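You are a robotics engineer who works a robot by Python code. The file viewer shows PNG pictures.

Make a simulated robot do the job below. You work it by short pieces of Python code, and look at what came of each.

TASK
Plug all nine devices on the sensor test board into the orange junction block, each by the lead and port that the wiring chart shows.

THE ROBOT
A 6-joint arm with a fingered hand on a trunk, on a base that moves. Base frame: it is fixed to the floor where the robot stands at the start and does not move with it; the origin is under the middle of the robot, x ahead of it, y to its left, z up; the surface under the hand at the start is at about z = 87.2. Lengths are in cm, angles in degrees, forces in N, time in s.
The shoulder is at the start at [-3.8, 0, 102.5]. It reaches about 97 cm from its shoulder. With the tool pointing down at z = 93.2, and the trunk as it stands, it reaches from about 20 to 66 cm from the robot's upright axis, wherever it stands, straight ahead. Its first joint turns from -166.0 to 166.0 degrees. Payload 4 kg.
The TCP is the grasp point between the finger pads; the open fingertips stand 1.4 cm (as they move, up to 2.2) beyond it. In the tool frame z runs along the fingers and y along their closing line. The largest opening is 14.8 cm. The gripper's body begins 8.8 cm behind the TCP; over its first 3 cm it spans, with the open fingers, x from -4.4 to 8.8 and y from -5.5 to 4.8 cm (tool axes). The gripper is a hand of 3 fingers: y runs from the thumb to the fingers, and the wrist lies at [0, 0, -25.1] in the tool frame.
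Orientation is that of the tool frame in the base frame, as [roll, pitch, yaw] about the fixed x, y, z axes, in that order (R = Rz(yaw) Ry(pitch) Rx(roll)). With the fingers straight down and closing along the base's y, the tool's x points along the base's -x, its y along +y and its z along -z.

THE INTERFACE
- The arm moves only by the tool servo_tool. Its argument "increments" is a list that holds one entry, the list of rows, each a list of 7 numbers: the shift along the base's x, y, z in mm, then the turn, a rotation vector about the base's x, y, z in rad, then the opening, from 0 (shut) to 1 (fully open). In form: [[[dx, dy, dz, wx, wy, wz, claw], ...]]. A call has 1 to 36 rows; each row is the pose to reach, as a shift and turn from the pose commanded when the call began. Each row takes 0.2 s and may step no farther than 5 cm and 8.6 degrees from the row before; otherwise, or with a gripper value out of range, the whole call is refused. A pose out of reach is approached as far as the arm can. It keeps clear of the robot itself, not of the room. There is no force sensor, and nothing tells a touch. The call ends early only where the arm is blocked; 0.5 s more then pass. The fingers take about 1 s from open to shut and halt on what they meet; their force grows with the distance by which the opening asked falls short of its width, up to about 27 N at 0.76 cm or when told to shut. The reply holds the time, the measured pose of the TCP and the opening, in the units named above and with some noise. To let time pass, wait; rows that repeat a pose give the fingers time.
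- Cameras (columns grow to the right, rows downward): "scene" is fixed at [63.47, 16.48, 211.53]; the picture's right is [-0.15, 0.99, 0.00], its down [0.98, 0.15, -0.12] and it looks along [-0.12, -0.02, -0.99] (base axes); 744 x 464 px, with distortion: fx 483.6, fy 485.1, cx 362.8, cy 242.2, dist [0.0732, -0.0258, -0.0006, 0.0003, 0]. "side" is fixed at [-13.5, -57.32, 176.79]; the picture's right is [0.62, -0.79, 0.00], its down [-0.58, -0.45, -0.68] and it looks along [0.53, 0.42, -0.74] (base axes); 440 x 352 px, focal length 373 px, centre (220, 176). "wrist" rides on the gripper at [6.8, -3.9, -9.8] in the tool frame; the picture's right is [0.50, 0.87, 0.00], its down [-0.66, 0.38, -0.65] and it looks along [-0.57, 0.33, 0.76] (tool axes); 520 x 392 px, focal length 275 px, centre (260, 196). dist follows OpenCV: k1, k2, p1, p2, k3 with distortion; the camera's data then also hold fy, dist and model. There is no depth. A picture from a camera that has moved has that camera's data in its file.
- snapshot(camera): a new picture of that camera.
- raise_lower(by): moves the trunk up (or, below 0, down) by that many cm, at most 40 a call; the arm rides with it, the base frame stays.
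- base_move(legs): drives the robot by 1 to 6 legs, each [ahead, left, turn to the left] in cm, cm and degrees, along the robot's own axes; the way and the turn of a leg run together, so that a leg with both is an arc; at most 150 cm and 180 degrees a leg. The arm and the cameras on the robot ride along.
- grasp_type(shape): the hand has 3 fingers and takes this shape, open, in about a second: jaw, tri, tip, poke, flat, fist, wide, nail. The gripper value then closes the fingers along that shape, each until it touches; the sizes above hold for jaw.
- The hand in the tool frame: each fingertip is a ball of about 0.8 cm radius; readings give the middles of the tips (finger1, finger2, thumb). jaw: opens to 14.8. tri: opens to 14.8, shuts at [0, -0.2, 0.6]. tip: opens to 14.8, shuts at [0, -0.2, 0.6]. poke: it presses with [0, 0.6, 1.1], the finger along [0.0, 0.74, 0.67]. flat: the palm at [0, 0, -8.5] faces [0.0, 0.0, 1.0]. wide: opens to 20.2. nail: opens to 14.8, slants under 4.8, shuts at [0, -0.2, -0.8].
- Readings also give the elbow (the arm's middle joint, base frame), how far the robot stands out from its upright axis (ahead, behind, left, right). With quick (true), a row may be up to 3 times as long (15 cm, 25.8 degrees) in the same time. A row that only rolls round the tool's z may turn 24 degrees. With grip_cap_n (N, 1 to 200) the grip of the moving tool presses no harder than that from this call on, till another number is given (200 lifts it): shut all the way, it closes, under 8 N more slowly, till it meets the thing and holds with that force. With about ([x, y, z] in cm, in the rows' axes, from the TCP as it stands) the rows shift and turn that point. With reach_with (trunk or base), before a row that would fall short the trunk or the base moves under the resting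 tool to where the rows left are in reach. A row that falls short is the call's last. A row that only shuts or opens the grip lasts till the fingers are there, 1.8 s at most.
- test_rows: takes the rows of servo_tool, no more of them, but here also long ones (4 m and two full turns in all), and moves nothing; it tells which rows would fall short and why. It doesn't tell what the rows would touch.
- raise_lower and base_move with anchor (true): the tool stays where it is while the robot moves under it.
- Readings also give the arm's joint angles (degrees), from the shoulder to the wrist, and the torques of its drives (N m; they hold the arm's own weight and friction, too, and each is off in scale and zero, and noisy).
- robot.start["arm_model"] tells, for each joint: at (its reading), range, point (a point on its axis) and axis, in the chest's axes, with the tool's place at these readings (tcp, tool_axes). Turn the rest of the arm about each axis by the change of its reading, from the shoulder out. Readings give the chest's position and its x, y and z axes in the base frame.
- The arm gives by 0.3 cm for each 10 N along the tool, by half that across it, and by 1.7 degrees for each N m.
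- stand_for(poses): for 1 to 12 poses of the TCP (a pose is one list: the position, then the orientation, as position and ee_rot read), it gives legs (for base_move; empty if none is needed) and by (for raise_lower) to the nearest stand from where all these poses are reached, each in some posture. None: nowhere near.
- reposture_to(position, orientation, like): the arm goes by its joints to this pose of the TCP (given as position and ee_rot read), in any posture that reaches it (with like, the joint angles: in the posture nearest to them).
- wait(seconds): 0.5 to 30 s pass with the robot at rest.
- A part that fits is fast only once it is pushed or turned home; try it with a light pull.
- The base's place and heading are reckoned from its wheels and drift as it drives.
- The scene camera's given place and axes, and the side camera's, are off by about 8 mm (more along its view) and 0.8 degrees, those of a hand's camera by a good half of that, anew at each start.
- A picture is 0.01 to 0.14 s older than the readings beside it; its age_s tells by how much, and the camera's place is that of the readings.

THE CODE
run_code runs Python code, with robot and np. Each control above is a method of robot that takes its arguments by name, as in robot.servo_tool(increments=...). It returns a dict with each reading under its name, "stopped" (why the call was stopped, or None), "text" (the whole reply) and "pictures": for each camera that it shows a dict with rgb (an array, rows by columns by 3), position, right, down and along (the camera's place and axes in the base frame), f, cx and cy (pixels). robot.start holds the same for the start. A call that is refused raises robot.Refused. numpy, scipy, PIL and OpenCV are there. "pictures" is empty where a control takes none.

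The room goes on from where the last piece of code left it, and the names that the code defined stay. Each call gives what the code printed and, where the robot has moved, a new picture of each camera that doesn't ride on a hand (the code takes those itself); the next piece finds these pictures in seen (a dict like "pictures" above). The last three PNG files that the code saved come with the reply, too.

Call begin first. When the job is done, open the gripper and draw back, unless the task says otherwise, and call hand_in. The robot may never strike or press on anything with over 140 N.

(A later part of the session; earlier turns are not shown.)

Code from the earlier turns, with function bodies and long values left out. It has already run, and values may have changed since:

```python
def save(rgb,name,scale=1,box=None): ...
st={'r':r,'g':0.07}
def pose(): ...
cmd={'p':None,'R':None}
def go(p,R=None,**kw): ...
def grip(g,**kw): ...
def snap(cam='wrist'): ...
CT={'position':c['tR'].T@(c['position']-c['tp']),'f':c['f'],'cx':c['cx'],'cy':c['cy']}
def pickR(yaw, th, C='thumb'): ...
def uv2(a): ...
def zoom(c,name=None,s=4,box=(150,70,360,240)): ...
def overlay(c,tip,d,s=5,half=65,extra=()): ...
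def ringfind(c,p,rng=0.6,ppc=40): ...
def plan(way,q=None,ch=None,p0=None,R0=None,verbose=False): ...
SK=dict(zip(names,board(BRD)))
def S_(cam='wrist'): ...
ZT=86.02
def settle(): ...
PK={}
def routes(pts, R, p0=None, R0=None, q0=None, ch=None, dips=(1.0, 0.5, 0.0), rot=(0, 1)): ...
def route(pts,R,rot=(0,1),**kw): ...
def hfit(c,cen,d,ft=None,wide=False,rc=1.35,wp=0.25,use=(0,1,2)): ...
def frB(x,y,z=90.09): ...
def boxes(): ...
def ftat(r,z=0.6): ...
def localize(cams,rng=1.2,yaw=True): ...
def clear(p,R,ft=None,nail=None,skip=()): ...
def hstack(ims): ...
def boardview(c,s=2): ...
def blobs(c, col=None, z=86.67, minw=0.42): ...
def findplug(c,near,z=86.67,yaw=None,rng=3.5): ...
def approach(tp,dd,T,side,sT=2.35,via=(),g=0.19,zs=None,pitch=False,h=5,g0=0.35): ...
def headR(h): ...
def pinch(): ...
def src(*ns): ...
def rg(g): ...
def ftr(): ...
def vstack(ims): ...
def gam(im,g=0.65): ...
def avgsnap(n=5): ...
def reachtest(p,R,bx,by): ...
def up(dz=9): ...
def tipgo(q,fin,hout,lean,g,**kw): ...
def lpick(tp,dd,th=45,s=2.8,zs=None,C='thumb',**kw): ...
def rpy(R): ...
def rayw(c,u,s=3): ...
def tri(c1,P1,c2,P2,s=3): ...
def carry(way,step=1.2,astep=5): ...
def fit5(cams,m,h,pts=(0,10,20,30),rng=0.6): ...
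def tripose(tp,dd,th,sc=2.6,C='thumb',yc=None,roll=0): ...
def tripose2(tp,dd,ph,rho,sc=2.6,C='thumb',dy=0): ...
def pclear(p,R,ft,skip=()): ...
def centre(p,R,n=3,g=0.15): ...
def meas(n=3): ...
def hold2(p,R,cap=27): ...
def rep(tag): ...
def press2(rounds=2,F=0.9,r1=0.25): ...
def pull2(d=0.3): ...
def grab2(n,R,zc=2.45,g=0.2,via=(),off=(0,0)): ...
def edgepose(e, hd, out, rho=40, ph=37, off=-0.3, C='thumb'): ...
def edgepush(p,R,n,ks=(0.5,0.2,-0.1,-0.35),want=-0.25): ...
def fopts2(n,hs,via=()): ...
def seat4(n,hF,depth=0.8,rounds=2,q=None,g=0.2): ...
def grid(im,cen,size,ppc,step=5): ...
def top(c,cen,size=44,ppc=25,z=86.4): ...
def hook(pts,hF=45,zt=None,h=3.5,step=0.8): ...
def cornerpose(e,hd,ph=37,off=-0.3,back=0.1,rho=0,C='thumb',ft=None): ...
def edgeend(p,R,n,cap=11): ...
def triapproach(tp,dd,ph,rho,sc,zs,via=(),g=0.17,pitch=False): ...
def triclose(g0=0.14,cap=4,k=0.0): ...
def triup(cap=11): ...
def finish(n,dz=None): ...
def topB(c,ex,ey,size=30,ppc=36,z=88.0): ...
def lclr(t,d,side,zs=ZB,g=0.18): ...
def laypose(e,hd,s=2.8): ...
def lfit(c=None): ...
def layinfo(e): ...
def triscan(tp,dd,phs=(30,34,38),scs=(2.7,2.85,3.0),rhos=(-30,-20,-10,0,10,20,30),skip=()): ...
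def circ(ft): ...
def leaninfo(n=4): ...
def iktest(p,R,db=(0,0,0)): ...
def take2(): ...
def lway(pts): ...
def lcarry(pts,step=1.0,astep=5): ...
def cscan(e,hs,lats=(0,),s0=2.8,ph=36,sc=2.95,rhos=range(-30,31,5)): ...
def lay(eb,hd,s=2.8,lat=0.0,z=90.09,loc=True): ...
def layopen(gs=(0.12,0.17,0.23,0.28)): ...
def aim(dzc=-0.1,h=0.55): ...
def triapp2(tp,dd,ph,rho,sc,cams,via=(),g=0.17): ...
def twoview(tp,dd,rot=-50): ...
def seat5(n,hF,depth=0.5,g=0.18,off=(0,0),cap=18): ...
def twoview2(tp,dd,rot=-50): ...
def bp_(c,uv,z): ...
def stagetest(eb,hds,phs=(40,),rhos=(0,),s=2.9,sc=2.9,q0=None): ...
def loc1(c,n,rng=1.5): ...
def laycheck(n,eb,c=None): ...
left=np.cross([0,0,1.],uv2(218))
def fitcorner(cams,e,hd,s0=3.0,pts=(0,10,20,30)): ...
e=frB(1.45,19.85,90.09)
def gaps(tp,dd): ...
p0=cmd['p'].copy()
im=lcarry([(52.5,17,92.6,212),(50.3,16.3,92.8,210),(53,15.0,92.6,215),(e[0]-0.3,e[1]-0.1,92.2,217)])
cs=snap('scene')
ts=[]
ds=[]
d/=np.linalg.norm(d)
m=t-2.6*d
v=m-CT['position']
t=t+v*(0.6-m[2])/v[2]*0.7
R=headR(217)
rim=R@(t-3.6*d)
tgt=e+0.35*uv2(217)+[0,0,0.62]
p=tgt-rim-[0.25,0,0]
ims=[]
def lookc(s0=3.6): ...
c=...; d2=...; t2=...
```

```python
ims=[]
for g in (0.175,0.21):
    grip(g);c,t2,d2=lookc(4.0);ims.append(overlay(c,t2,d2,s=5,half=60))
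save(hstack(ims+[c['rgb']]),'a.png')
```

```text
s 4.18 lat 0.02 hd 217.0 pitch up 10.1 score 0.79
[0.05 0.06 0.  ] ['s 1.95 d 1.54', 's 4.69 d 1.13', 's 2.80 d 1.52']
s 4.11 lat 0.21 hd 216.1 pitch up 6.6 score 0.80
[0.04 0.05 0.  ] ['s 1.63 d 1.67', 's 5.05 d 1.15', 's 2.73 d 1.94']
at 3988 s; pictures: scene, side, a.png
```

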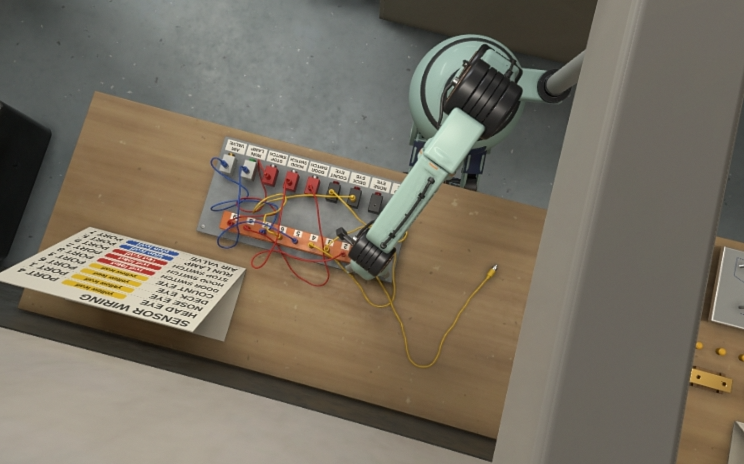

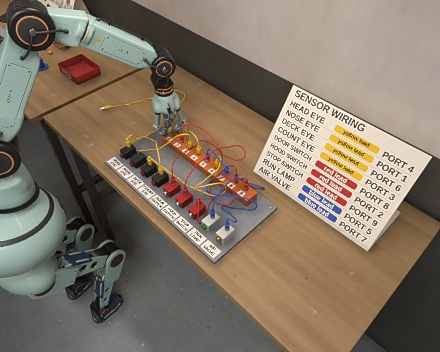

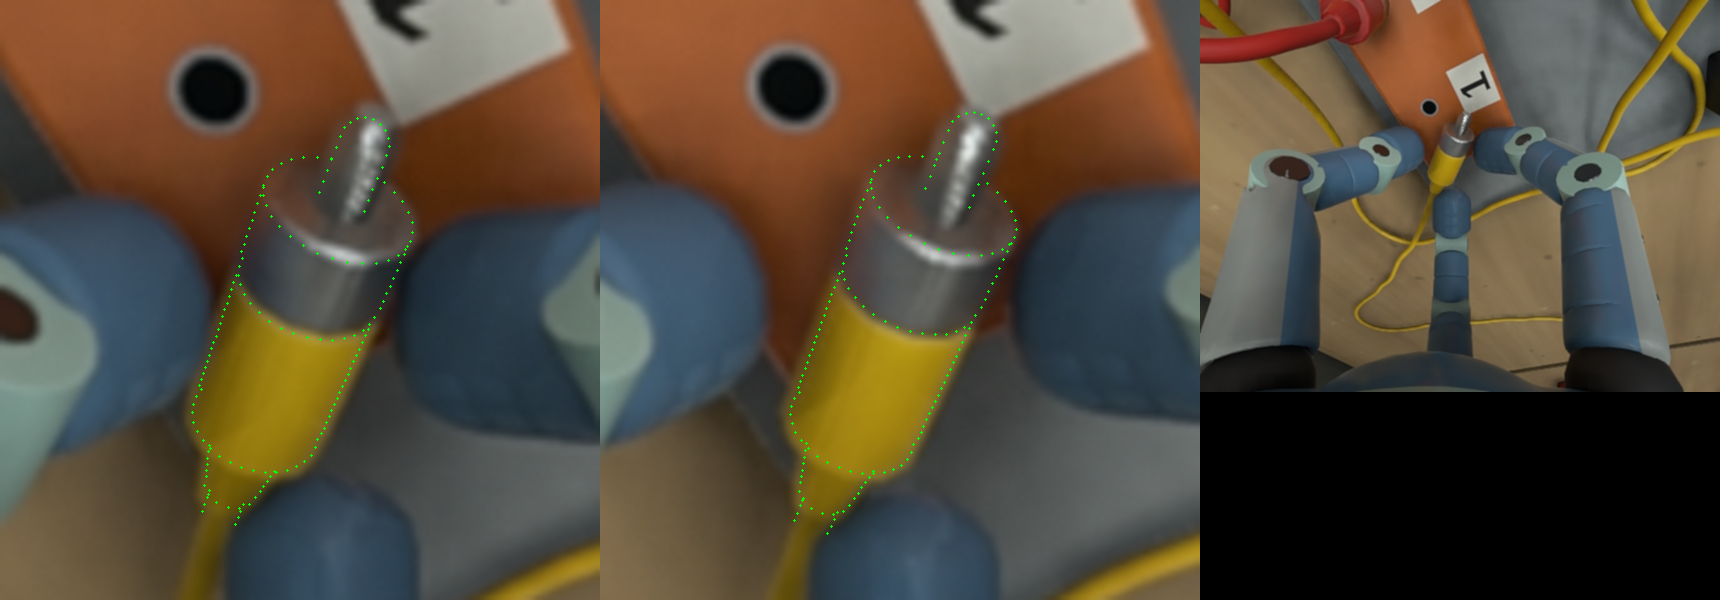

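```python
grip(0.16);grip(0,grip_cap_n=2);grip(0,grip_cap_n=6);c=S_();print(ftr())
R=pose()[1];im=hfit(c,R.T@(t2-2.4*d2-pose()[0]),R.T@d2,rc=1.33,wide=True,wp=0.12);print(pinch())
save(hstack([im,c['rgb']]),'a.png')
def tilted(eb,hd,s,pitch):
    e=frB(eb[0],eb[1],90.09);pt=np.radians(pitch);h=uv2(hd);d=h*np.cos(pt)+[0,0,np.sin(pt)];up=-h*np.sin(pt)+[0,0,np.cos(pt)];return e+0.65*up+s*d,d
for hd,ex in ((262,0),(250,0.6),(244,0.9)):
  for s,pitch in ((2.5,19),(2.75,16)):
    t,d=tilted((ex,19.9),hd,s,pitch)
    for sc in (3.0,3.2):
      for ph in (42,50):
        out=[]
        for rho in (-20,-10,0,10,20):
            p,R=tripose2(t,d,ph,rho,sc);a=min(clear(p,R,ftat(1.35)),clear(p,R,ftat(rg(0.15))));out.append((a[0],a[1][:5]))
        print(hd,s,sc,ph,out)
```

```text
[1.27 1.22 1.7 ]
hfit tip [ 3.05 -1.18 -0.01] dir [ 0.97 -0.19 -0.18] phi 100.2 score 0.77 dist [1.48 1.52 1.11] s [2.33 4.37 2.95]
(np.float64(2.638137397080147), np.float64(0.15841188697428885), np.float64(2.640151510803878))
262 2.5 3.0 42 [(-0.18, 'block'), (-0.12, 'block'), (-0.08, 'block'), (-0.15, 'block'), (-0.2, 'block')]
262 2.5 3.0 50 [(-0.26, 'block'), (-0.19, 'block'), (-0.09, 'block'), (-0.21, 'block'), (-0.29, 'block')]
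262 2.5 3.2 42 [(0.01, 'block'), (0.07, 'block'), (0.11, 'block'), (0.04, 'block'), (-0.01, 'block')]
262 2.5 3.2 50 [(-0.07, 'block'), (-0.01, 'block'), (0.06, 'block'), (-0.03, 'block'), (-0.1, 'block')]
262 2.75 3.0 42 [(-0.41, 'block'), (-0.36, 'block'), (-0.29, 'block'), (-0.38, 'block'), (-0.43, 'block')]
262 2.75 3.0 50 [(-0.5, 'block'), (-0.38, 'block'), (-0.24, 'block'), (-0.41, 'block'), (-0.52, 'block')]
262 2.75 3.2 42 [(-0.22, 'block'), (-0.17, 'block'), (-0.12, 'block'), (-0.19, 'block'), (-0.24, 'block')]
262 2.75 3.2 50 [(-0.31, 'block'), (-0.23, 'block'), (-0.12, 'block'), (-0.25, 'block'), (-0.33, 'block')]
250 2.5 3.0 42 [(-0.36, 'block'), (-0.27, 'block'), (-0.17, 'block'), (-0.04, 'block'), (-0.01, 'block')]
250 2.5 3.0 50 [(-0.41, 'block'), (-0.31, 'block'), (-0.16, 'block'), (-0.0, 'block'), (-0.08, 'block')]
250 2.5 3.2 42 [(-0.17, 'block'), (-0.09, 'block'), (-0.0, 'block'), (0.1, 'block'), (0.18, 'block')]
250 2.5 3.2 50 [(-0.24, 'block'), (-0.15, 'block'), (-0.04, 'block'), (0.1, 'block'), (0.11, 'block')]
250 2.75 3.0 42 [(-0.57, 'block'), (-0.47, 'block'), (-0.34, 'block'), (-0.17, 'block'), (-0.23, 'block')]
250 2.75 3.0 50 [(-0.6, 'block'), (-0.43, 'block'), (-0.25, 'block'), (-0.2, 'block'), (-0.31, 'block')]
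250 2.75 3.2 42 [(-0.39, 'block'), (-0.31, 'block'), (-0.21, 'block'), (-0.07, 'block'), (-0.04, 'block')]
250 2.75 3.2 50 [(-0.45, 'block'), (-0.34, 'block'), (-0.18, 'block'), (-0.04, 'block'), (-0.12, 'block')]
244 2.5 3.0 42 [(-0.21, 'block'), (-0.09, 'block'), (0.02, 'block'), (0.13, 'block'), (0.07, 'block')]
244 2.5 3.0 50 [(-0.21, 'block'), (-0.1, 'block'), (0.02, 'block'), (0.11, 'block'), (0.01, 'block')]
244 2.5 3.2 42 [(-0.06, 'block'), (0.05, 'block'), (0.15, 'block'), (0.25, 'block'), (0.25, 'block')]
244 2.5 3.2 50 [(-0.08, 'block'), (0.02, 'block'), (0.12, 'block'), (0.24, 'block'), (0.2, 'block')]
244 2.75 3.0 42 [(-0.34, 'block'), (-0.22, 'block'), (-0.1, 'block'), (-0.06, 'block'), (-0.14, 'block')]
244 2.75 3.0 50 [(-0.31, 'block'), (-0.18, 'block'), (-0.04, 'block'), (-0.1, 'block'), (-0.21, 'block')]
244 2.75 3.2 42 [(-0.23, 'block'), (-0.12, 'block'), (-0.01, 'block'), (0.11, 'block'), (0.04, 'block')]
244 2.75 3.2 50 [(-0.24, 'block'), (-0.12, 'block'), (0.01, 'block'), (0.06, 'block'), (-0.03, 'block')]
at 3990 s; pictures: scene, side, a.png
```

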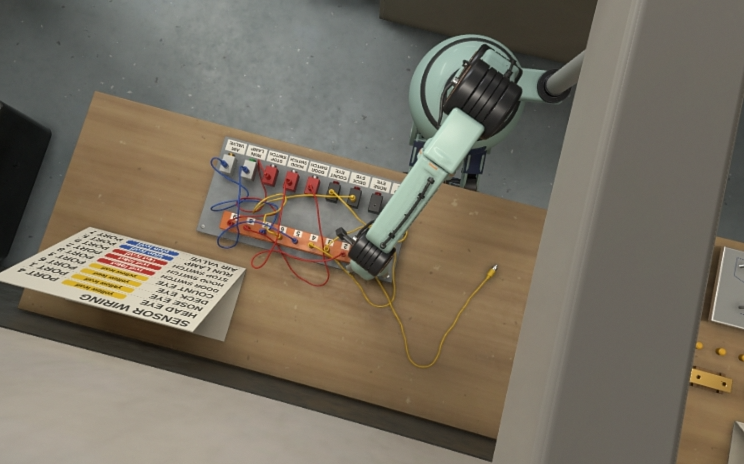

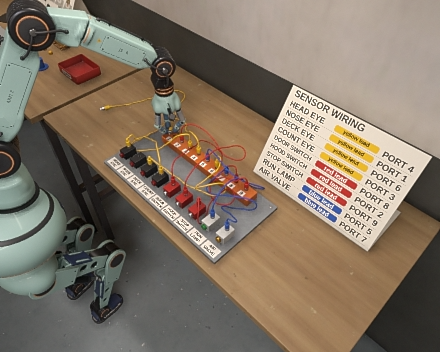

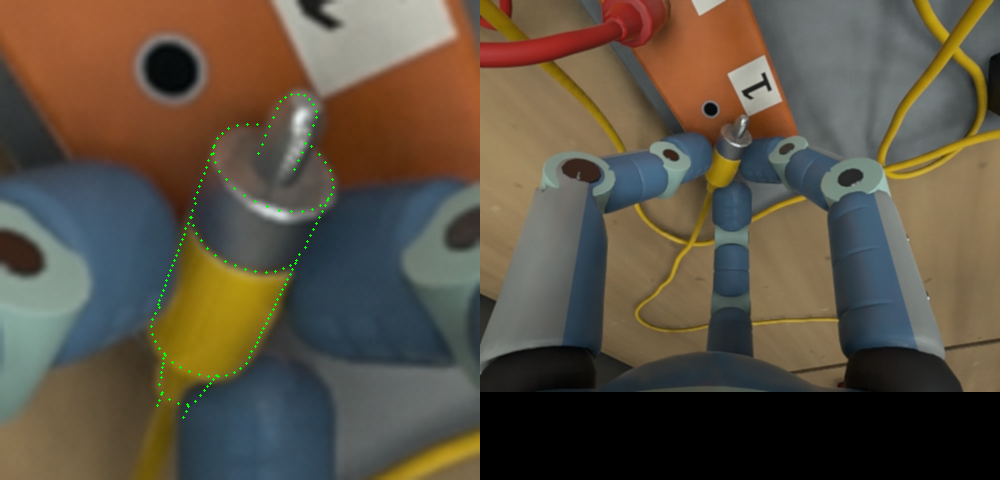

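```python
print([(n,np.round(lo,2),np.round(hi,2)) for n,lo,hi in boxes() if n in('NOSE','HEAD','DECK','plug HEAD')])
for hd,ey in ((172,17.1),(172,18.0),(178,18.0),(184,18.1)):
  for s,pitch in ((2.4,6),(2.65,6)):
    t,d=tilted((-12.8,ey),hd,s,pitch)
    for sc in (3.0,3.2):
      for ph in (42,):
        out=[]
        for rho in (-20,-10,0,10,20):
            p,R=tripose2(t,d,ph,rho,sc);a=min(clear(p,R,ftat(1.35)),clear(p,R,ftat(rg(0.15))));out.append((a[0],a[1][-4:]))
        p,R=tripose2(t,d,ph,0,sc);w,Q,dist=routes([np.r_[p[:2],97.],p+[0,0,3],p],R)
        print(hd,ey,s,sc,out,Q[-1].round()[3:5] if w else 'no route')
```

```text
[('HEAD', array([-18.1 ,  21.3 ,  87.05]), array([-12.8 ,  24.3 ,  90.09])), ('NOSE', array([-18.1 ,  15.6 ,  87.05]), array([-12.8 ,  18.6 ,  90.09])), ('DECK', array([-18.1 ,   9.9 ,  87.05]), array([-12.8 ,  12.9 ,  90.09])), ('plug HEAD', array([-14.9,  22.2,  90. ]), array([-13.7,  23.4,  93.6]))]
172 17.1 2.4 3.0 [(-0.4, 'g p2'), (-0.02, 'NOSE'), (0.02, 'NOSE'), (-0.04, 'NOSE'), (-0.06, 'NOSE')] [-13. 102.]
172 17.1 2.4 3.2 [(-0.48, 'g p2'), (0.18, 'NOSE'), (0.2, 'NOSE'), (0.16, 'NOSE'), (0.14, 'NOSE')] [-12. 102.]
172 17.1 2.65 3.0 [(-0.29, 'NOSE'), (-0.26, 'NOSE'), (-0.21, 'NOSE'), (-0.28, 'NOSE'), (-0.31, 'NOSE')] [-13. 101.]
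172 17.1 2.65 3.2 [(-0.38, 'g p2'), (-0.06, 'NOSE'), (-0.03, 'NOSE'), (-0.09, 'NOSE'), (-0.11, 'NOSE')] [-13. 102.]
172 18.0 2.4 3.0 [(-0.11, 'g p2'), (-0.02, 'NOSE'), (0.04, 'NOSE'), (0.11, 'NOSE'), (0.04, 'NOSE')] [-12. 101.]
172 18.0 2.4 3.2 [(-0.19, 'g p2'), (0.18, 'NOSE'), (0.23, 'NOSE'), (0.28, 'NOSE'), (0.22, 'NOSE')] [-12. 102.]
172 18.0 2.65 3.0 [(-0.29, 'NOSE'), (-0.26, 'NOSE'), (-0.18, 'NOSE'), (-0.08, 'NOSE'), (-0.17, 'NOSE')] [-12. 101.]
172 18.0 2.65 3.2 [(-0.09, 'NOSE'), (-0.06, 'NOSE'), (-0.01, 'NOSE'), (0.07, 'NOSE'), (-0.0, 'NOSE')] [-12. 101.]
178 18.0 2.4 3.0 [(0.06, 'NOSE'), (0.09, 'NOSE'), (0.15, 'NOSE'), (0.06, 'NOSE'), (-0.01, 'NOSE')] [-15. 100.]
178 18.0 2.4 3.2 [(0.26, 'NOSE'), (0.29, 'NOSE'), (0.31, 'NOSE'), (0.23, 'NOSE'), (0.16, 'NOSE')] [-15. 100.]
178 18.0 2.65 3.0 [(-0.19, 'NOSE'), (-0.15, 'NOSE'), (-0.08, 'NOSE'), (-0.12, 'NOSE'), (-0.22, 'NOSE')] [-15.  99.]
178 18.0 2.65 3.2 [(0.01, 'NOSE'), (0.04, 'NOSE'), (0.11, 'NOSE'), (0.02, 'NOSE'), (-0.06, 'NOSE')] [-15.  99.]
184 18.1 2.4 3.0 [(0.15, 'NOSE'), (0.19, 'NOSE'), (0.19, 'NOSE'), (0.1, 'NOSE'), (0.01, 'NOSE')] [-18.  97.]
184 18.1 2.4 3.2 [(0.34, 'NOSE'), (0.39, 'NOSE'), (0.34, 'NOSE'), (0.25, 'NOSE'), (0.18, 'NOSE')] [-18.  98.]
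184 18.1 2.65 3.0 [(-0.09, 'NOSE'), (-0.05, 'NOSE'), (0.03, 'NOSE'), (-0.06, 'NOSE'), (-0.16, 'NOSE')] [-18.  97.]
184 18.1 2.65 3.2 [(0.1, 'NOSE'), (0.14, 'NOSE'), (0.16, 'NOSE'), (0.06, 'NOSE'), (-0.03, 'NOSE')] [-18.  97.]
at 3990 s; pictures: none, as the robot has not moved
```

```python
def park(x,y,hd):
    p,R=lway([(x,y,86.95,hd)])[0];p[2]=ZT+1.42
    go(p+[0,0,1.2],R,step=0.8,hold=1);go(p+[0,0,0.3],R,step=0.3,hold=1);go(p,R,step=0.2,hold=2);print(pose()[0]-cmd['p'])
    for g in (0.14,0.2,0.27): grip(g)
    go(cmd['p']+[0,0,4],step=1,hold=1);c=S_();print([(b[0].round(1)) for b in blobs(c,None,86.67)]);return c
go(cmd['p']+[0,0,1.6],step=0.5,hold=1);c=S_();lfit(c)
im=lcarry([(53,22,92.0,205),(52,29.5,89.5,188)])
c=park(52,29.5,186)
route([np.array([70,31,95.])],pickR(215,0),g=0.9);settle();c2=avgsnap(3)
cs=snap('scene')
save(hstack([c['rgb'],top(c2,(73,33),size=26,ppc=28,z=86.25),top(cs,(66,32),size=48,ppc=15,z=86.5)]),'a.png')
```

```text
hfit tip [ 3.18 -1.27 -0.19] dir [ 0.96 -0.19 -0.19] phi 101.2 score 0.81 dist [1.47 1.68 1.1 ] s [2.32 4.55 3.11]
None [  11.   11.  112.    3.   47. -101.] [(4.0, 'board'), (4.91, 'board')]
hfit tip [ 3.09 -1.27 -0.11] dir [ 0.95 -0.2  -0.23] phi 103.3 score 0.73 dist [1.45 1.68 1.14] s [2.25 4.54 2.99]
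hfit tip [ 2.81 -1.08  0.17] dir [ 0.95 -0.18 -0.27] phi 105.5 score 0.72 dist [1.41 1.47 1.29] s [1.87 4.2  2.62]
[ 0.23 -0.06 -0.06]
[array([52.5, 29.4, 86.7])]
at 4005 s; pictures: scene, side, a.png
```

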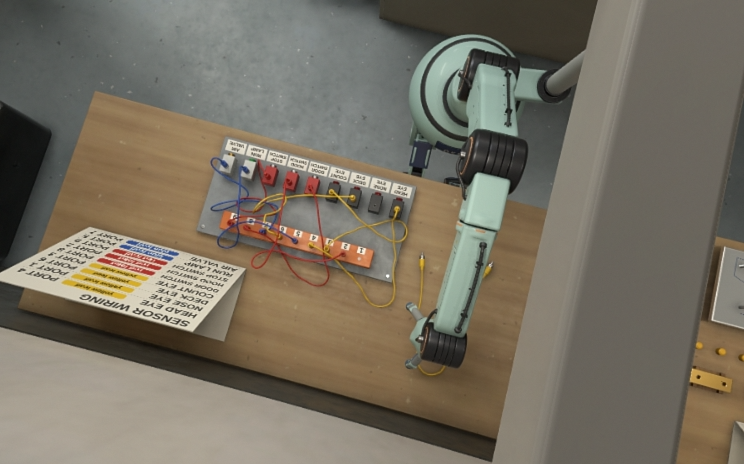

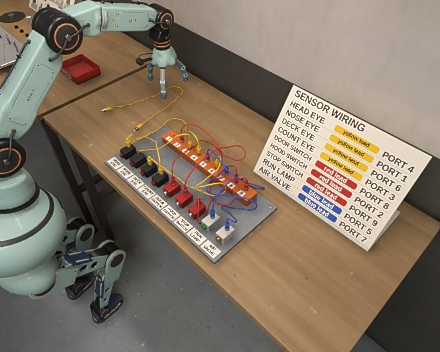

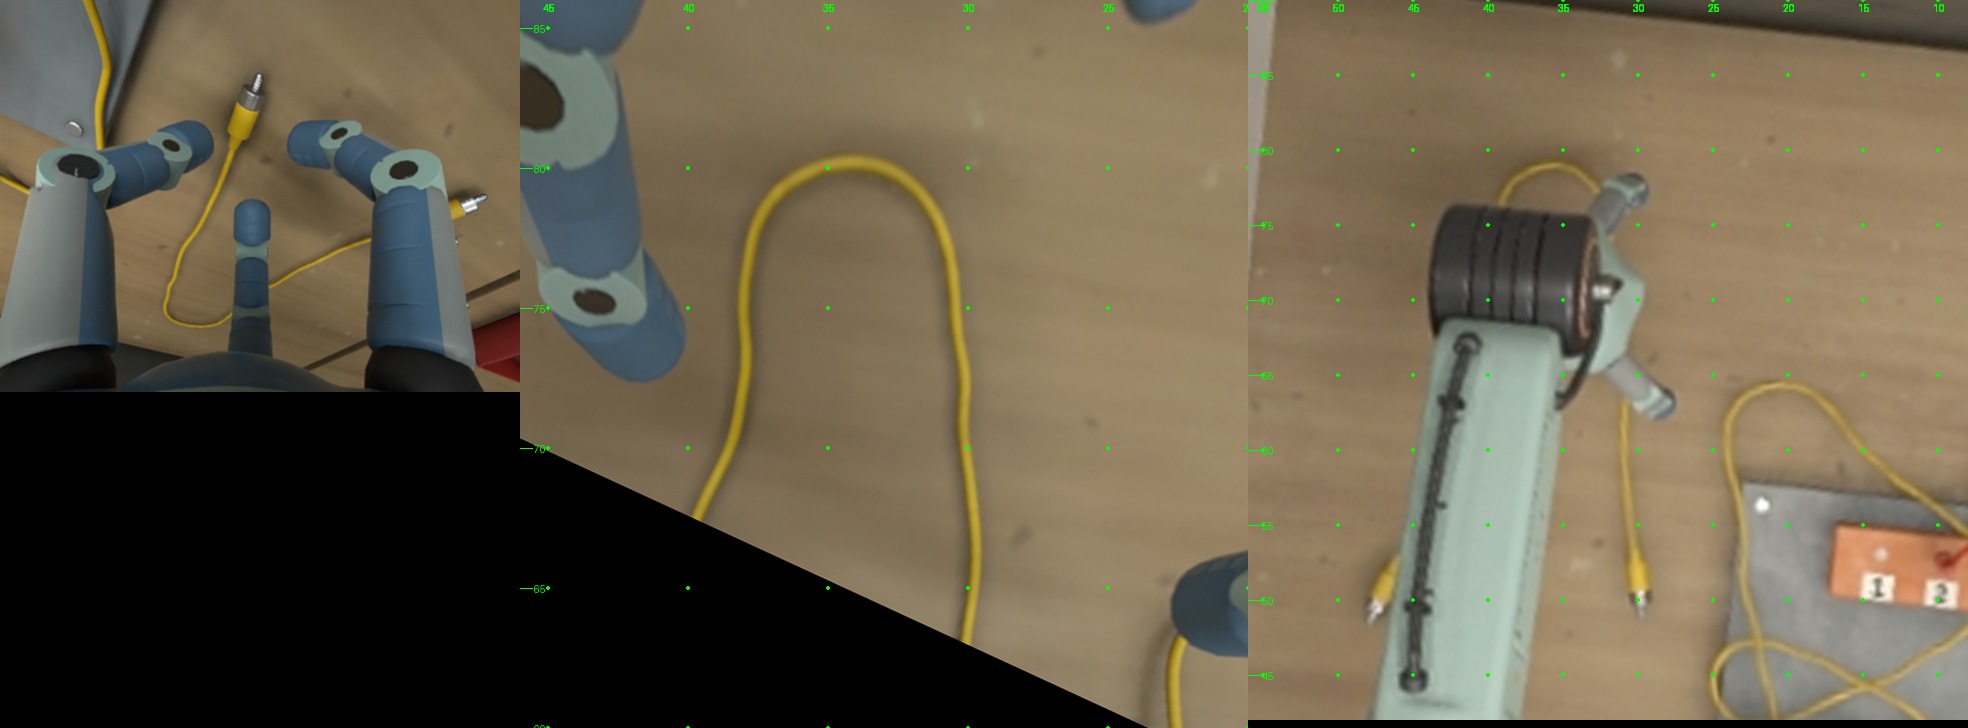

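```python
pts=[(76.6,34),(77.3,28),(76.2,21.0)]
R=pickR(250,0);b,Q=plan([(np.array([*q,87.4]),R) for q in pts]+[(np.array([76.4,21.7,91]),R)]);print(b,Q[:,2].min())
if not b:
    im=hook(pts,hF=250,step=0.7,h=3)
    route([np.array([62,34,97.])],pickR(262,0),g=0.9);settle();c=avgsnap(3)
    cs=snap('scene');save(vstack([im,hstack([top(cs,(66,30),size=44,ppc=18,z=86.5),top(c,(66,30),size=44,ppc=18,z=86.3)])]),'a.png')
```

```text
None 34.43231416629773
[(16.71, 'board'), (14.38, 'board'), (12.89, 'board')]
touch 0.12:-0.8 -0.01:0.2 -0.14:1.2 -0.27:4.6 pose z 0.08
at 4025 s; pictures: scene, side, a.png
```

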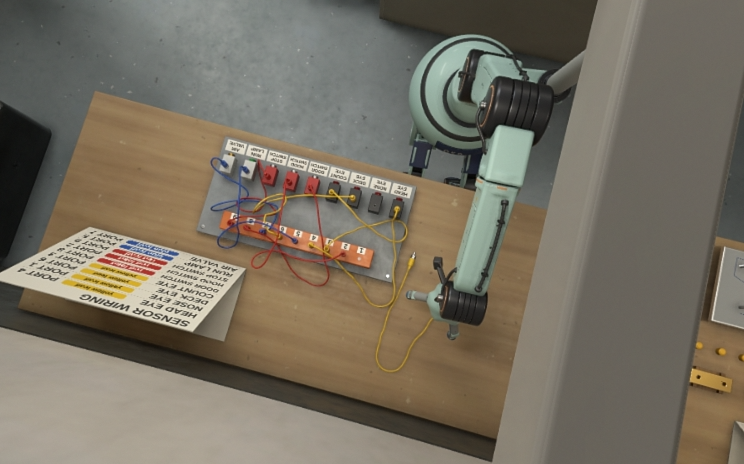

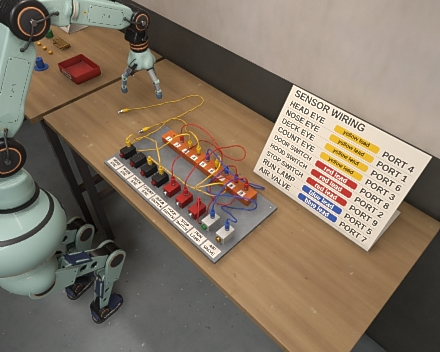

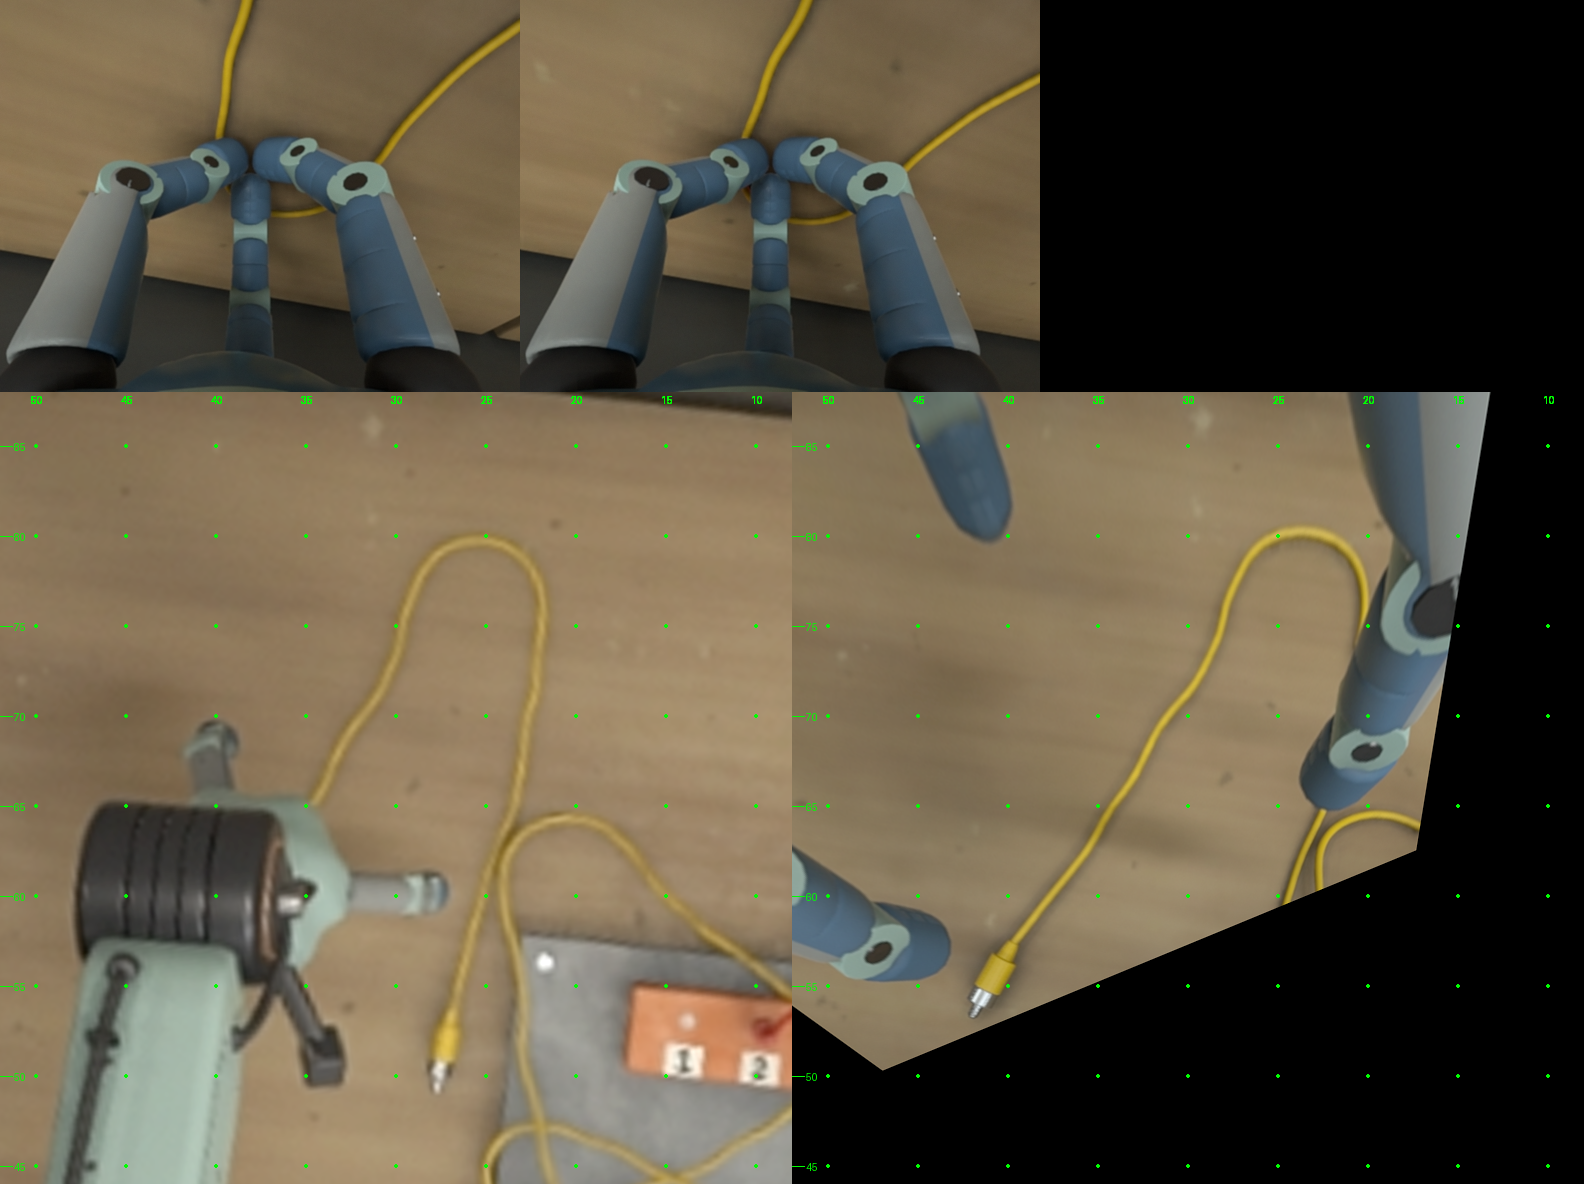

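```python
route([np.array([52,27.5,94.])],pickR(255,0),g=0.5);settle();c=avgsnap(3)
print([(b[0].round(1)) for b in blobs(c,None,86.67)])
tp,dd=findplug(c,(52,26.5),yaw=170,rng=2.5)
im=approach(tp,dd,'thumb',+1,sT=2.35,g=0.19,g0=0.3,h=4)
save(hstack([im,gam(zoom(PK['low'],s=2,box=(0,0,520,392)))]),'a.png')
```

```text
[array([52.6, 26.5, 86.7]), array([56.1, 40.1, 86.7]), array([62.6, 22.9, 86.7])]
plug [49.58 27.33 86.67] 165.2 0.79
4cm [49.73 27.37 86.67] 165.1 -0.0 0.77
2.0 [49.63 27.35 86.67] 164.8 -0.0 0.71 off [-0.11 -0.04  0.  ] (0.74, 'board', 16)
0.4 [49.63 27.28 86.67] 165.3 -0.0 0.73 off [ 0.   -0.05  0.  ] (0.71, 'board', 16)
at 4033 s; pictures: scene, side, a.png
```

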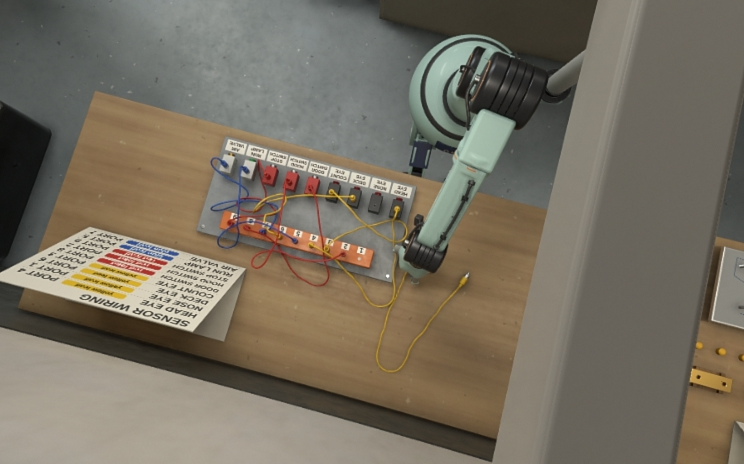

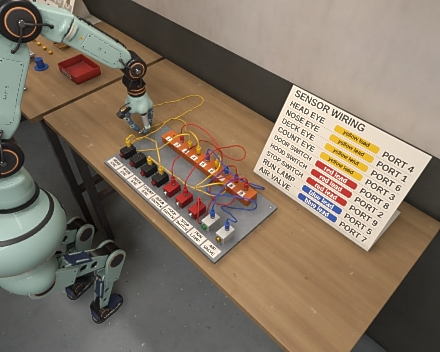

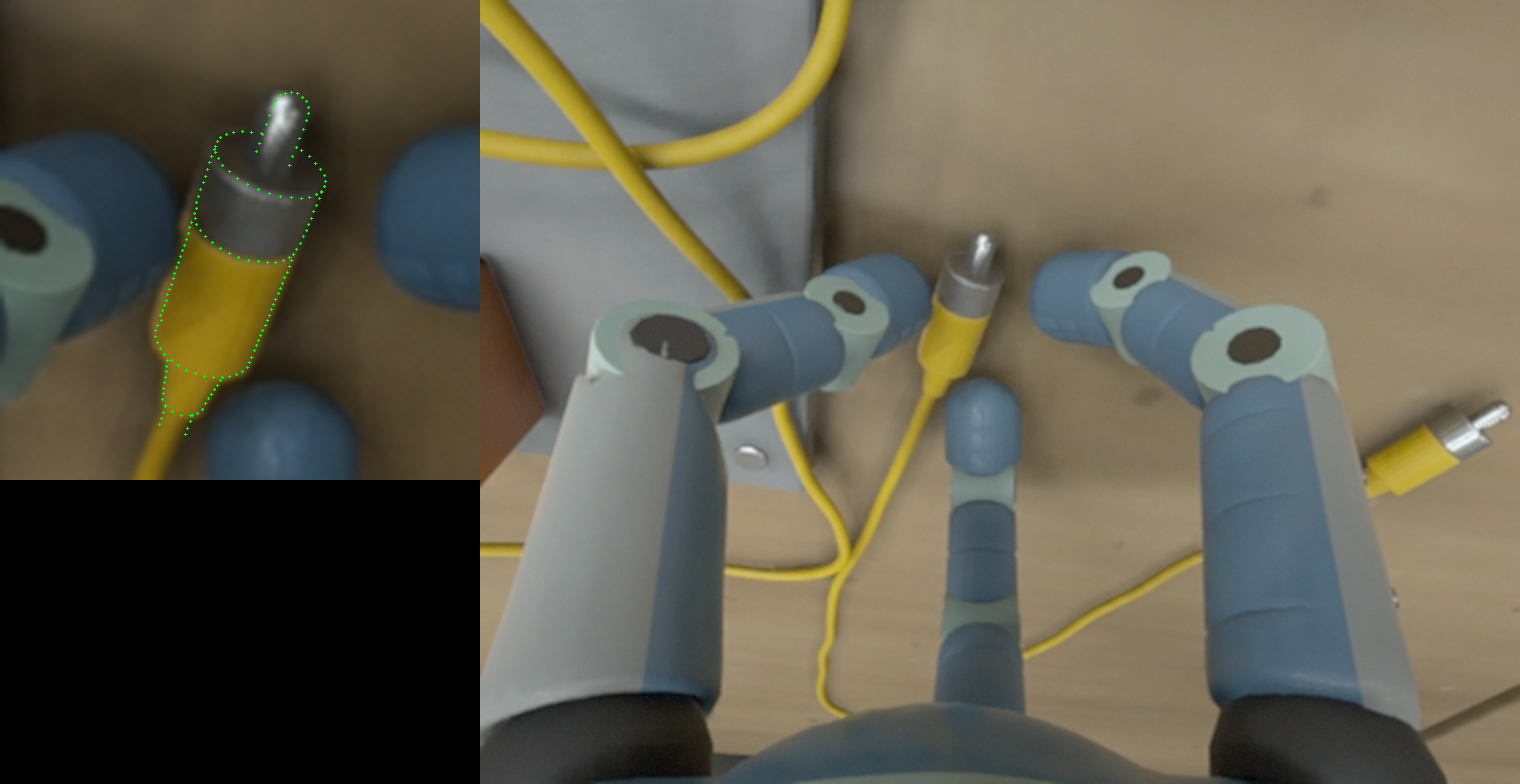

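```python
i2=take2()
im=lcarry([(53.5,26.3,92,165),(54.5,24,95,168),(55,18.5,95,176),(55.5,14.3,94.5,184)])
cs=snap('scene');save(vstack([i2,hstack([im,top(cs,(64,24),size=40,ppc=19,z=86.5)])]),'a.png');print(ftr(),pinch())
```

```text
press 0.20 0.51 cap2 [ 1.06  0.74 -1.04  0.72  0.04 -1.72] cap [ 1.06  0.65 -0.97  0.6  -0.01 -1.73]
hfit tip [ 2.73 -1.02  1.36] dir [ 0.99 -0.16  0.02] phi 88.8 score 0.63 dist [1.52 1.46 1.41] s [1.96 4.08 2.71]
U-T offset 0.75 (T 2.71 U 1.96 L 4.08) pinch s 2.33 off 0.79 gap 2.59
hfit tip [ 2.73 -1.03  1.2 ] dir [ 0.99 -0.16 -0.04] phi 92.6 score 0.62 dist [1.5  1.48 1.42] s [1.91 4.04 2.66]
(np.float64(2.286226461788806), np.float64(0.7769772987194556), np.float64(2.585130557631471))
None [  29.   18.   91.    6.   62. -116.] [(5.49, 'board'), (7.94, 'board'), (5.04, 'block'), (3.58, 'plug p2')]
hfit tip [ 2.79 -1.07  1.31] dir [ 0.99 -0.17  0.03] phi 88.5 score 0.69 dist [1.44 1.33 1.36] s [1.98 4.02 2.77]
hfit tip [ 2.81 -1.06  1.31] dir [ 0.99 -0.16  0.04] phi 87.8 score 0.66 dist [1.47 1.33 1.34] s [2.02 4.04 2.8 ]
hfit tip [ 2.71 -1.01  1.53] dir [ 0.99 -0.16  0.05] phi 86.9 score 0.64 dist [1.55 1.34 1.46] s [1.93 3.95 2.72]
hfit tip [ 2.95 -1.13  1.03] dir [ 0.98 -0.17 -0.01] phi 90.7 score 0.73 dist [1.41 1.4  1.26] s [2.15 4.17 2.91]
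[1.17 1.14 1.76] (np.float64(2.5322886648519267), np.float64(0.5429942127954674), np.float64(2.5542709331627296))
at 4046 s; pictures: scene, side, a.png
```

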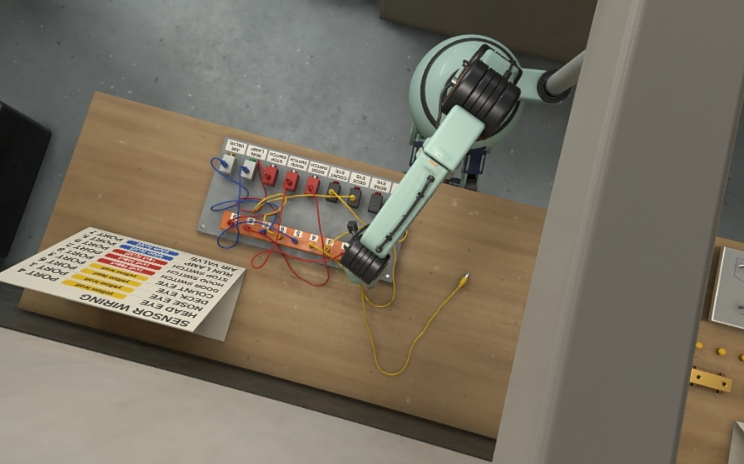

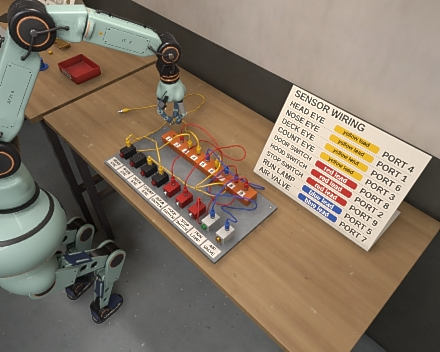

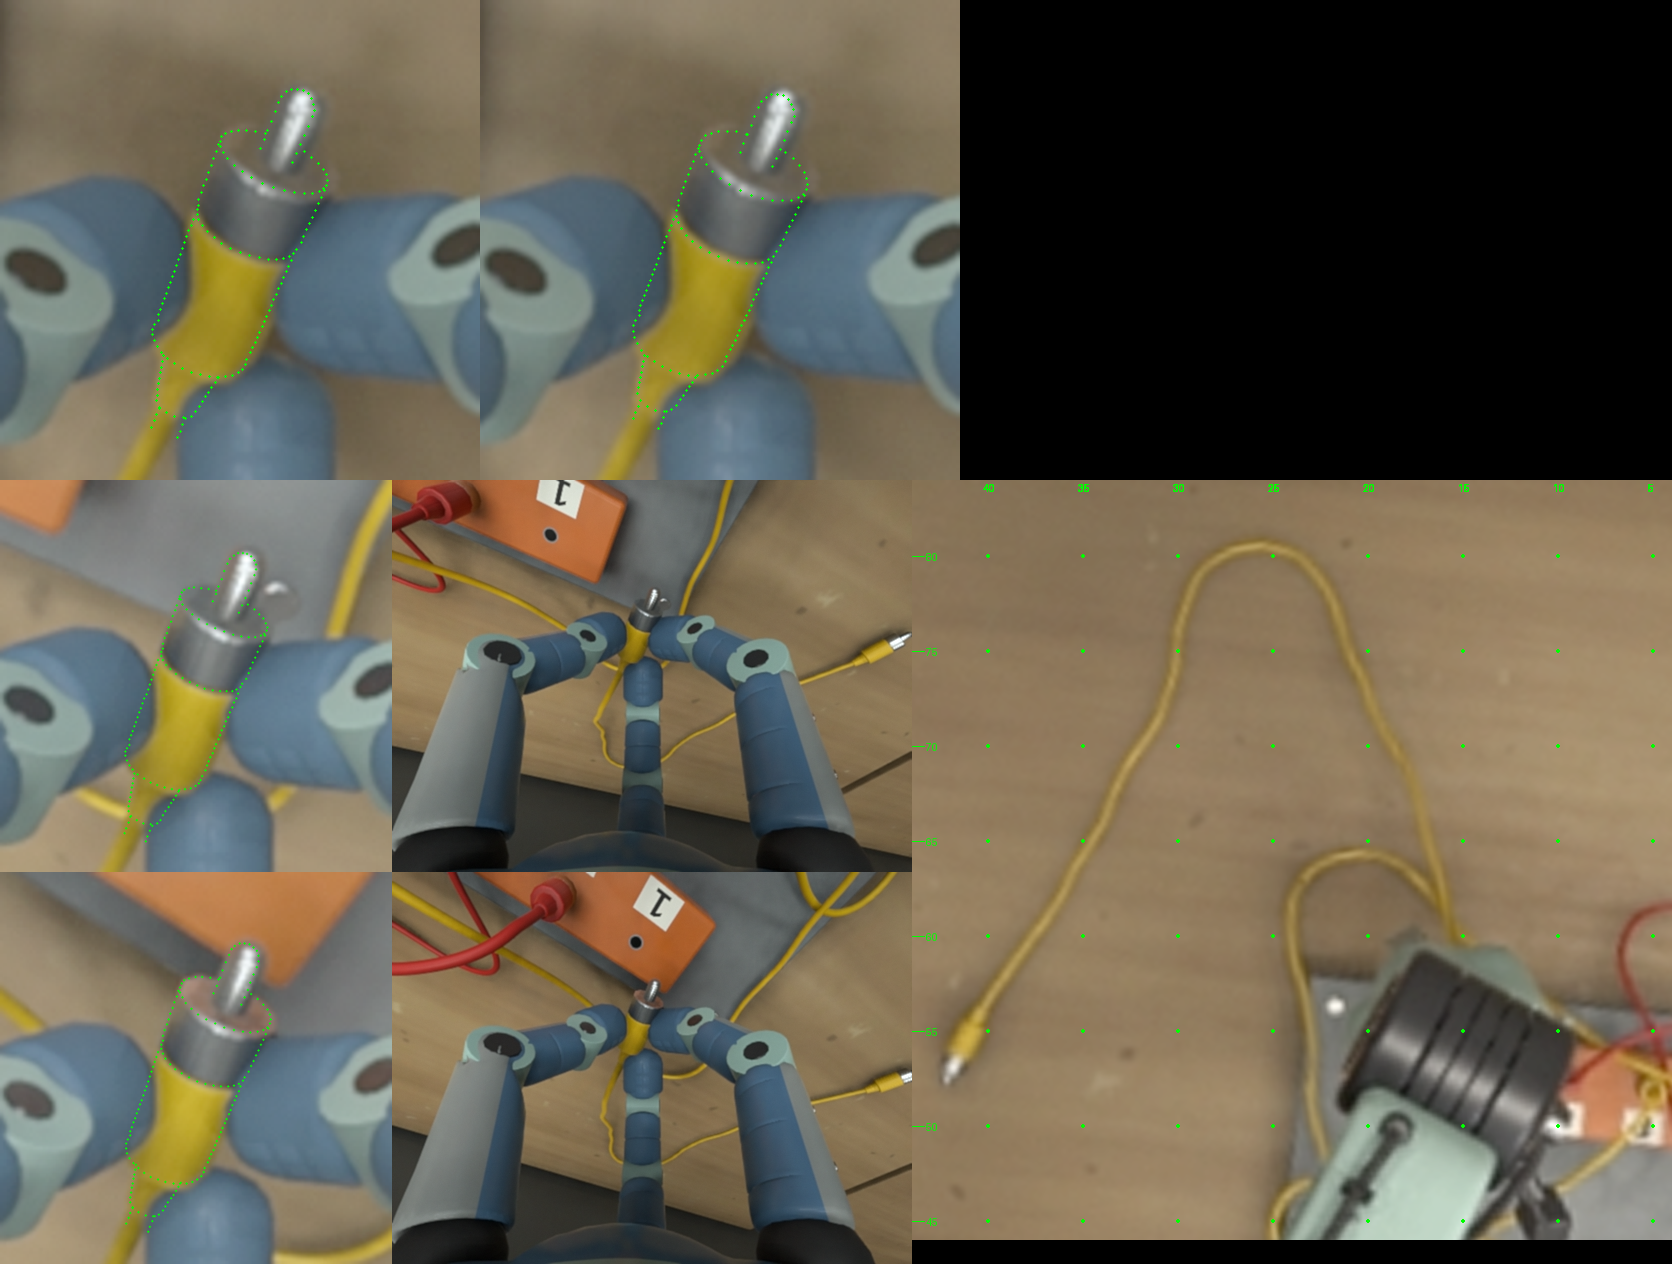

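```python
eN=frB(-12.8,17.5,90.09);print(eN)
im=lcarry([(50,13.9,93.2,181),(45,14.3,92.6,178),(40.6,15.6,92.4,176)],step=0.8)
c=avgsnap(3);cs=snap('scene');localize([c],0.7,yaw=False);loc1(c,'NOSE',0.5)
save(hstack([boardview(c,2),top(cs,(58,22),size=40,ppc=19,z=88.5)]),'a.png');print(ftr(),pinch())
```

```text
[40.69 15.68 90.09]
None [  37.    3.  120.    9.   49. -119.] [(2.19, 'plug p2'), (3.82, 'plug HEAD'), (1.76, 'plug HEAD')]
hfit tip [ 2.89 -1.1   1.2 ] dir [ 0.99 -0.17  0.01] phi 89.2 score 0.72 dist [1.44 1.37 1.32] s [2.09 4.11 2.86]
hfit tip [ 2.64 -1.18  1.34] dir [ 0.97 -0.25  0.01] phi 89.7 score 0.28 dist [1.59 1.33 1.29] s [2.22 3.79 2.52]
LOST?
board shift [-0.03  0.09] yaw 0.00 n 2 res med 0.03 max 0.03
NOSE [0.01 0.03 0.  ] 1.42
[1.01 0.98 1.54] (np.float64(2.368768094430708), np.float64(0.867680968009975), np.float64(2.3062957312539085))
at 4050 s; pictures: scene, side, a.png
```

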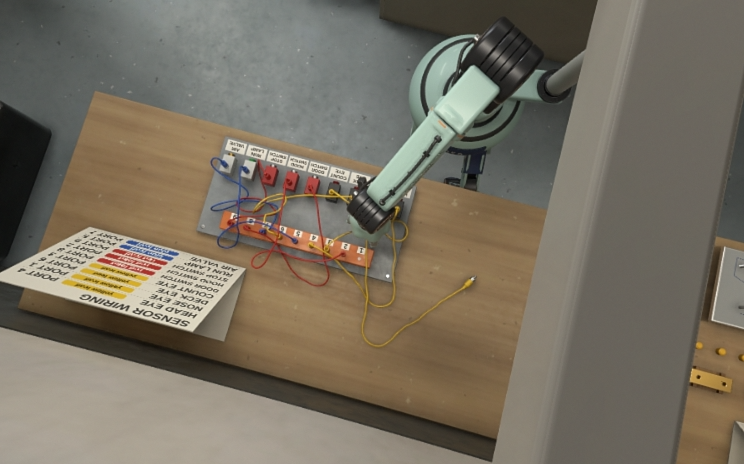

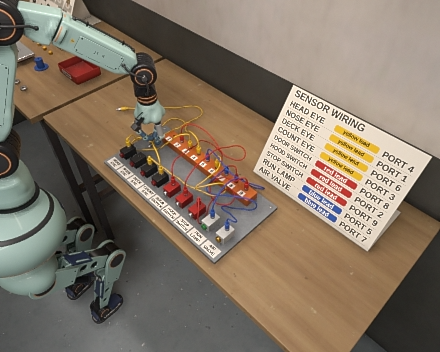

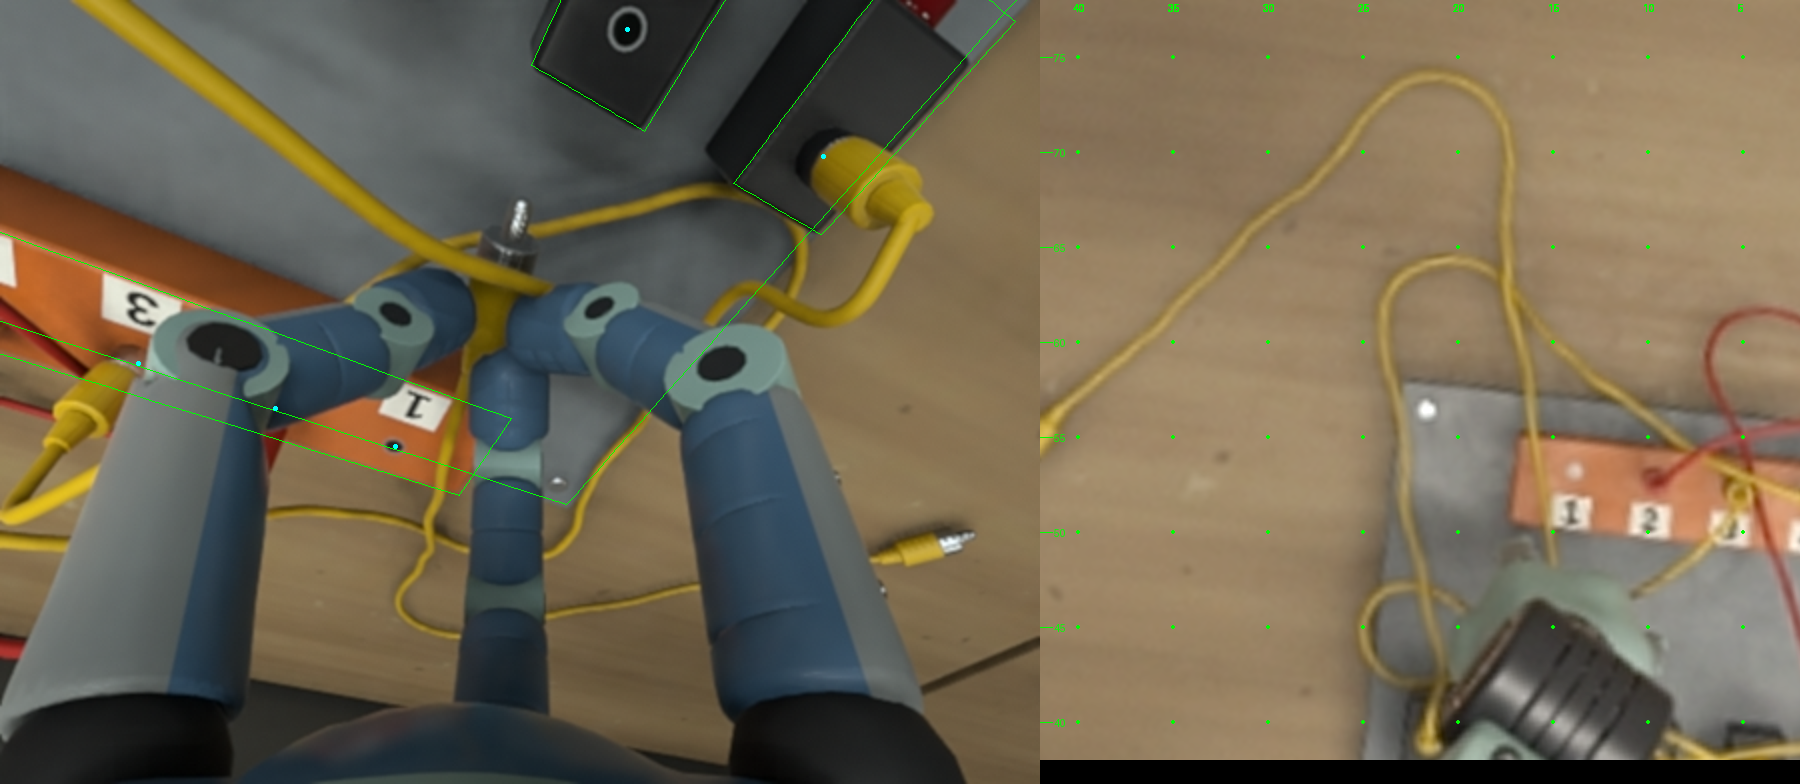

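```python
c=avgsnap(3);print(st['r']['fingertips'],cmd['p'])
best=None
for pit in (0,15,30):
    d0=np.array([0.98*np.cos(np.radians(pit)),-0.17*np.cos(np.radians(pit)),np.sin(np.radians(pit))])
    im=hfit(c,np.array([0.1,-0.6,1.6]),d0,rc=1.33,wide=True,wp=0.02)
    if best is None or PK['hs']>best[0]: best=(PK['hs'],PK['htp'].copy(),PK['hd'].copy(),im)
PK.update(hs=best[0],htp=best[1],hd=best[2])
save(hstack([gam(zoom(c,s=8,box=(200,85,310,215)),0.6),gam(best[3]),gam(zoom(snap('side'),s=8,box=(115,95,195,175)),0.7)]),'a.png')
```

```text
[[0.81, 0.6, 0.38], [-0.82, 0.54, 0.29], [-0.04, -1.54, 0.51]] [45.63 14.89 93.66]
hfit tip [ 2.68 -0.89  3.02] dir [ 0.88 -0.14  0.46] phi 62.8 score 0.58 dist [1.82 1.68 1.51] s [3.06 4.52 3.44]
hfit tip [ 2.51 -0.9   3.16] dir [ 0.8  -0.13  0.58] phi 54.5 score 0.57 dist [1.67 1.61 1.28] s [3.18 4.53 3.5 ]
hfit tip [ 2.51 -0.91  3.16] dir [ 0.81 -0.13  0.58] phi 54.6 score 0.57 dist [1.67 1.62 1.28] s [3.17 4.53 3.5 ]
at 4050 s; pictures: a.png
```

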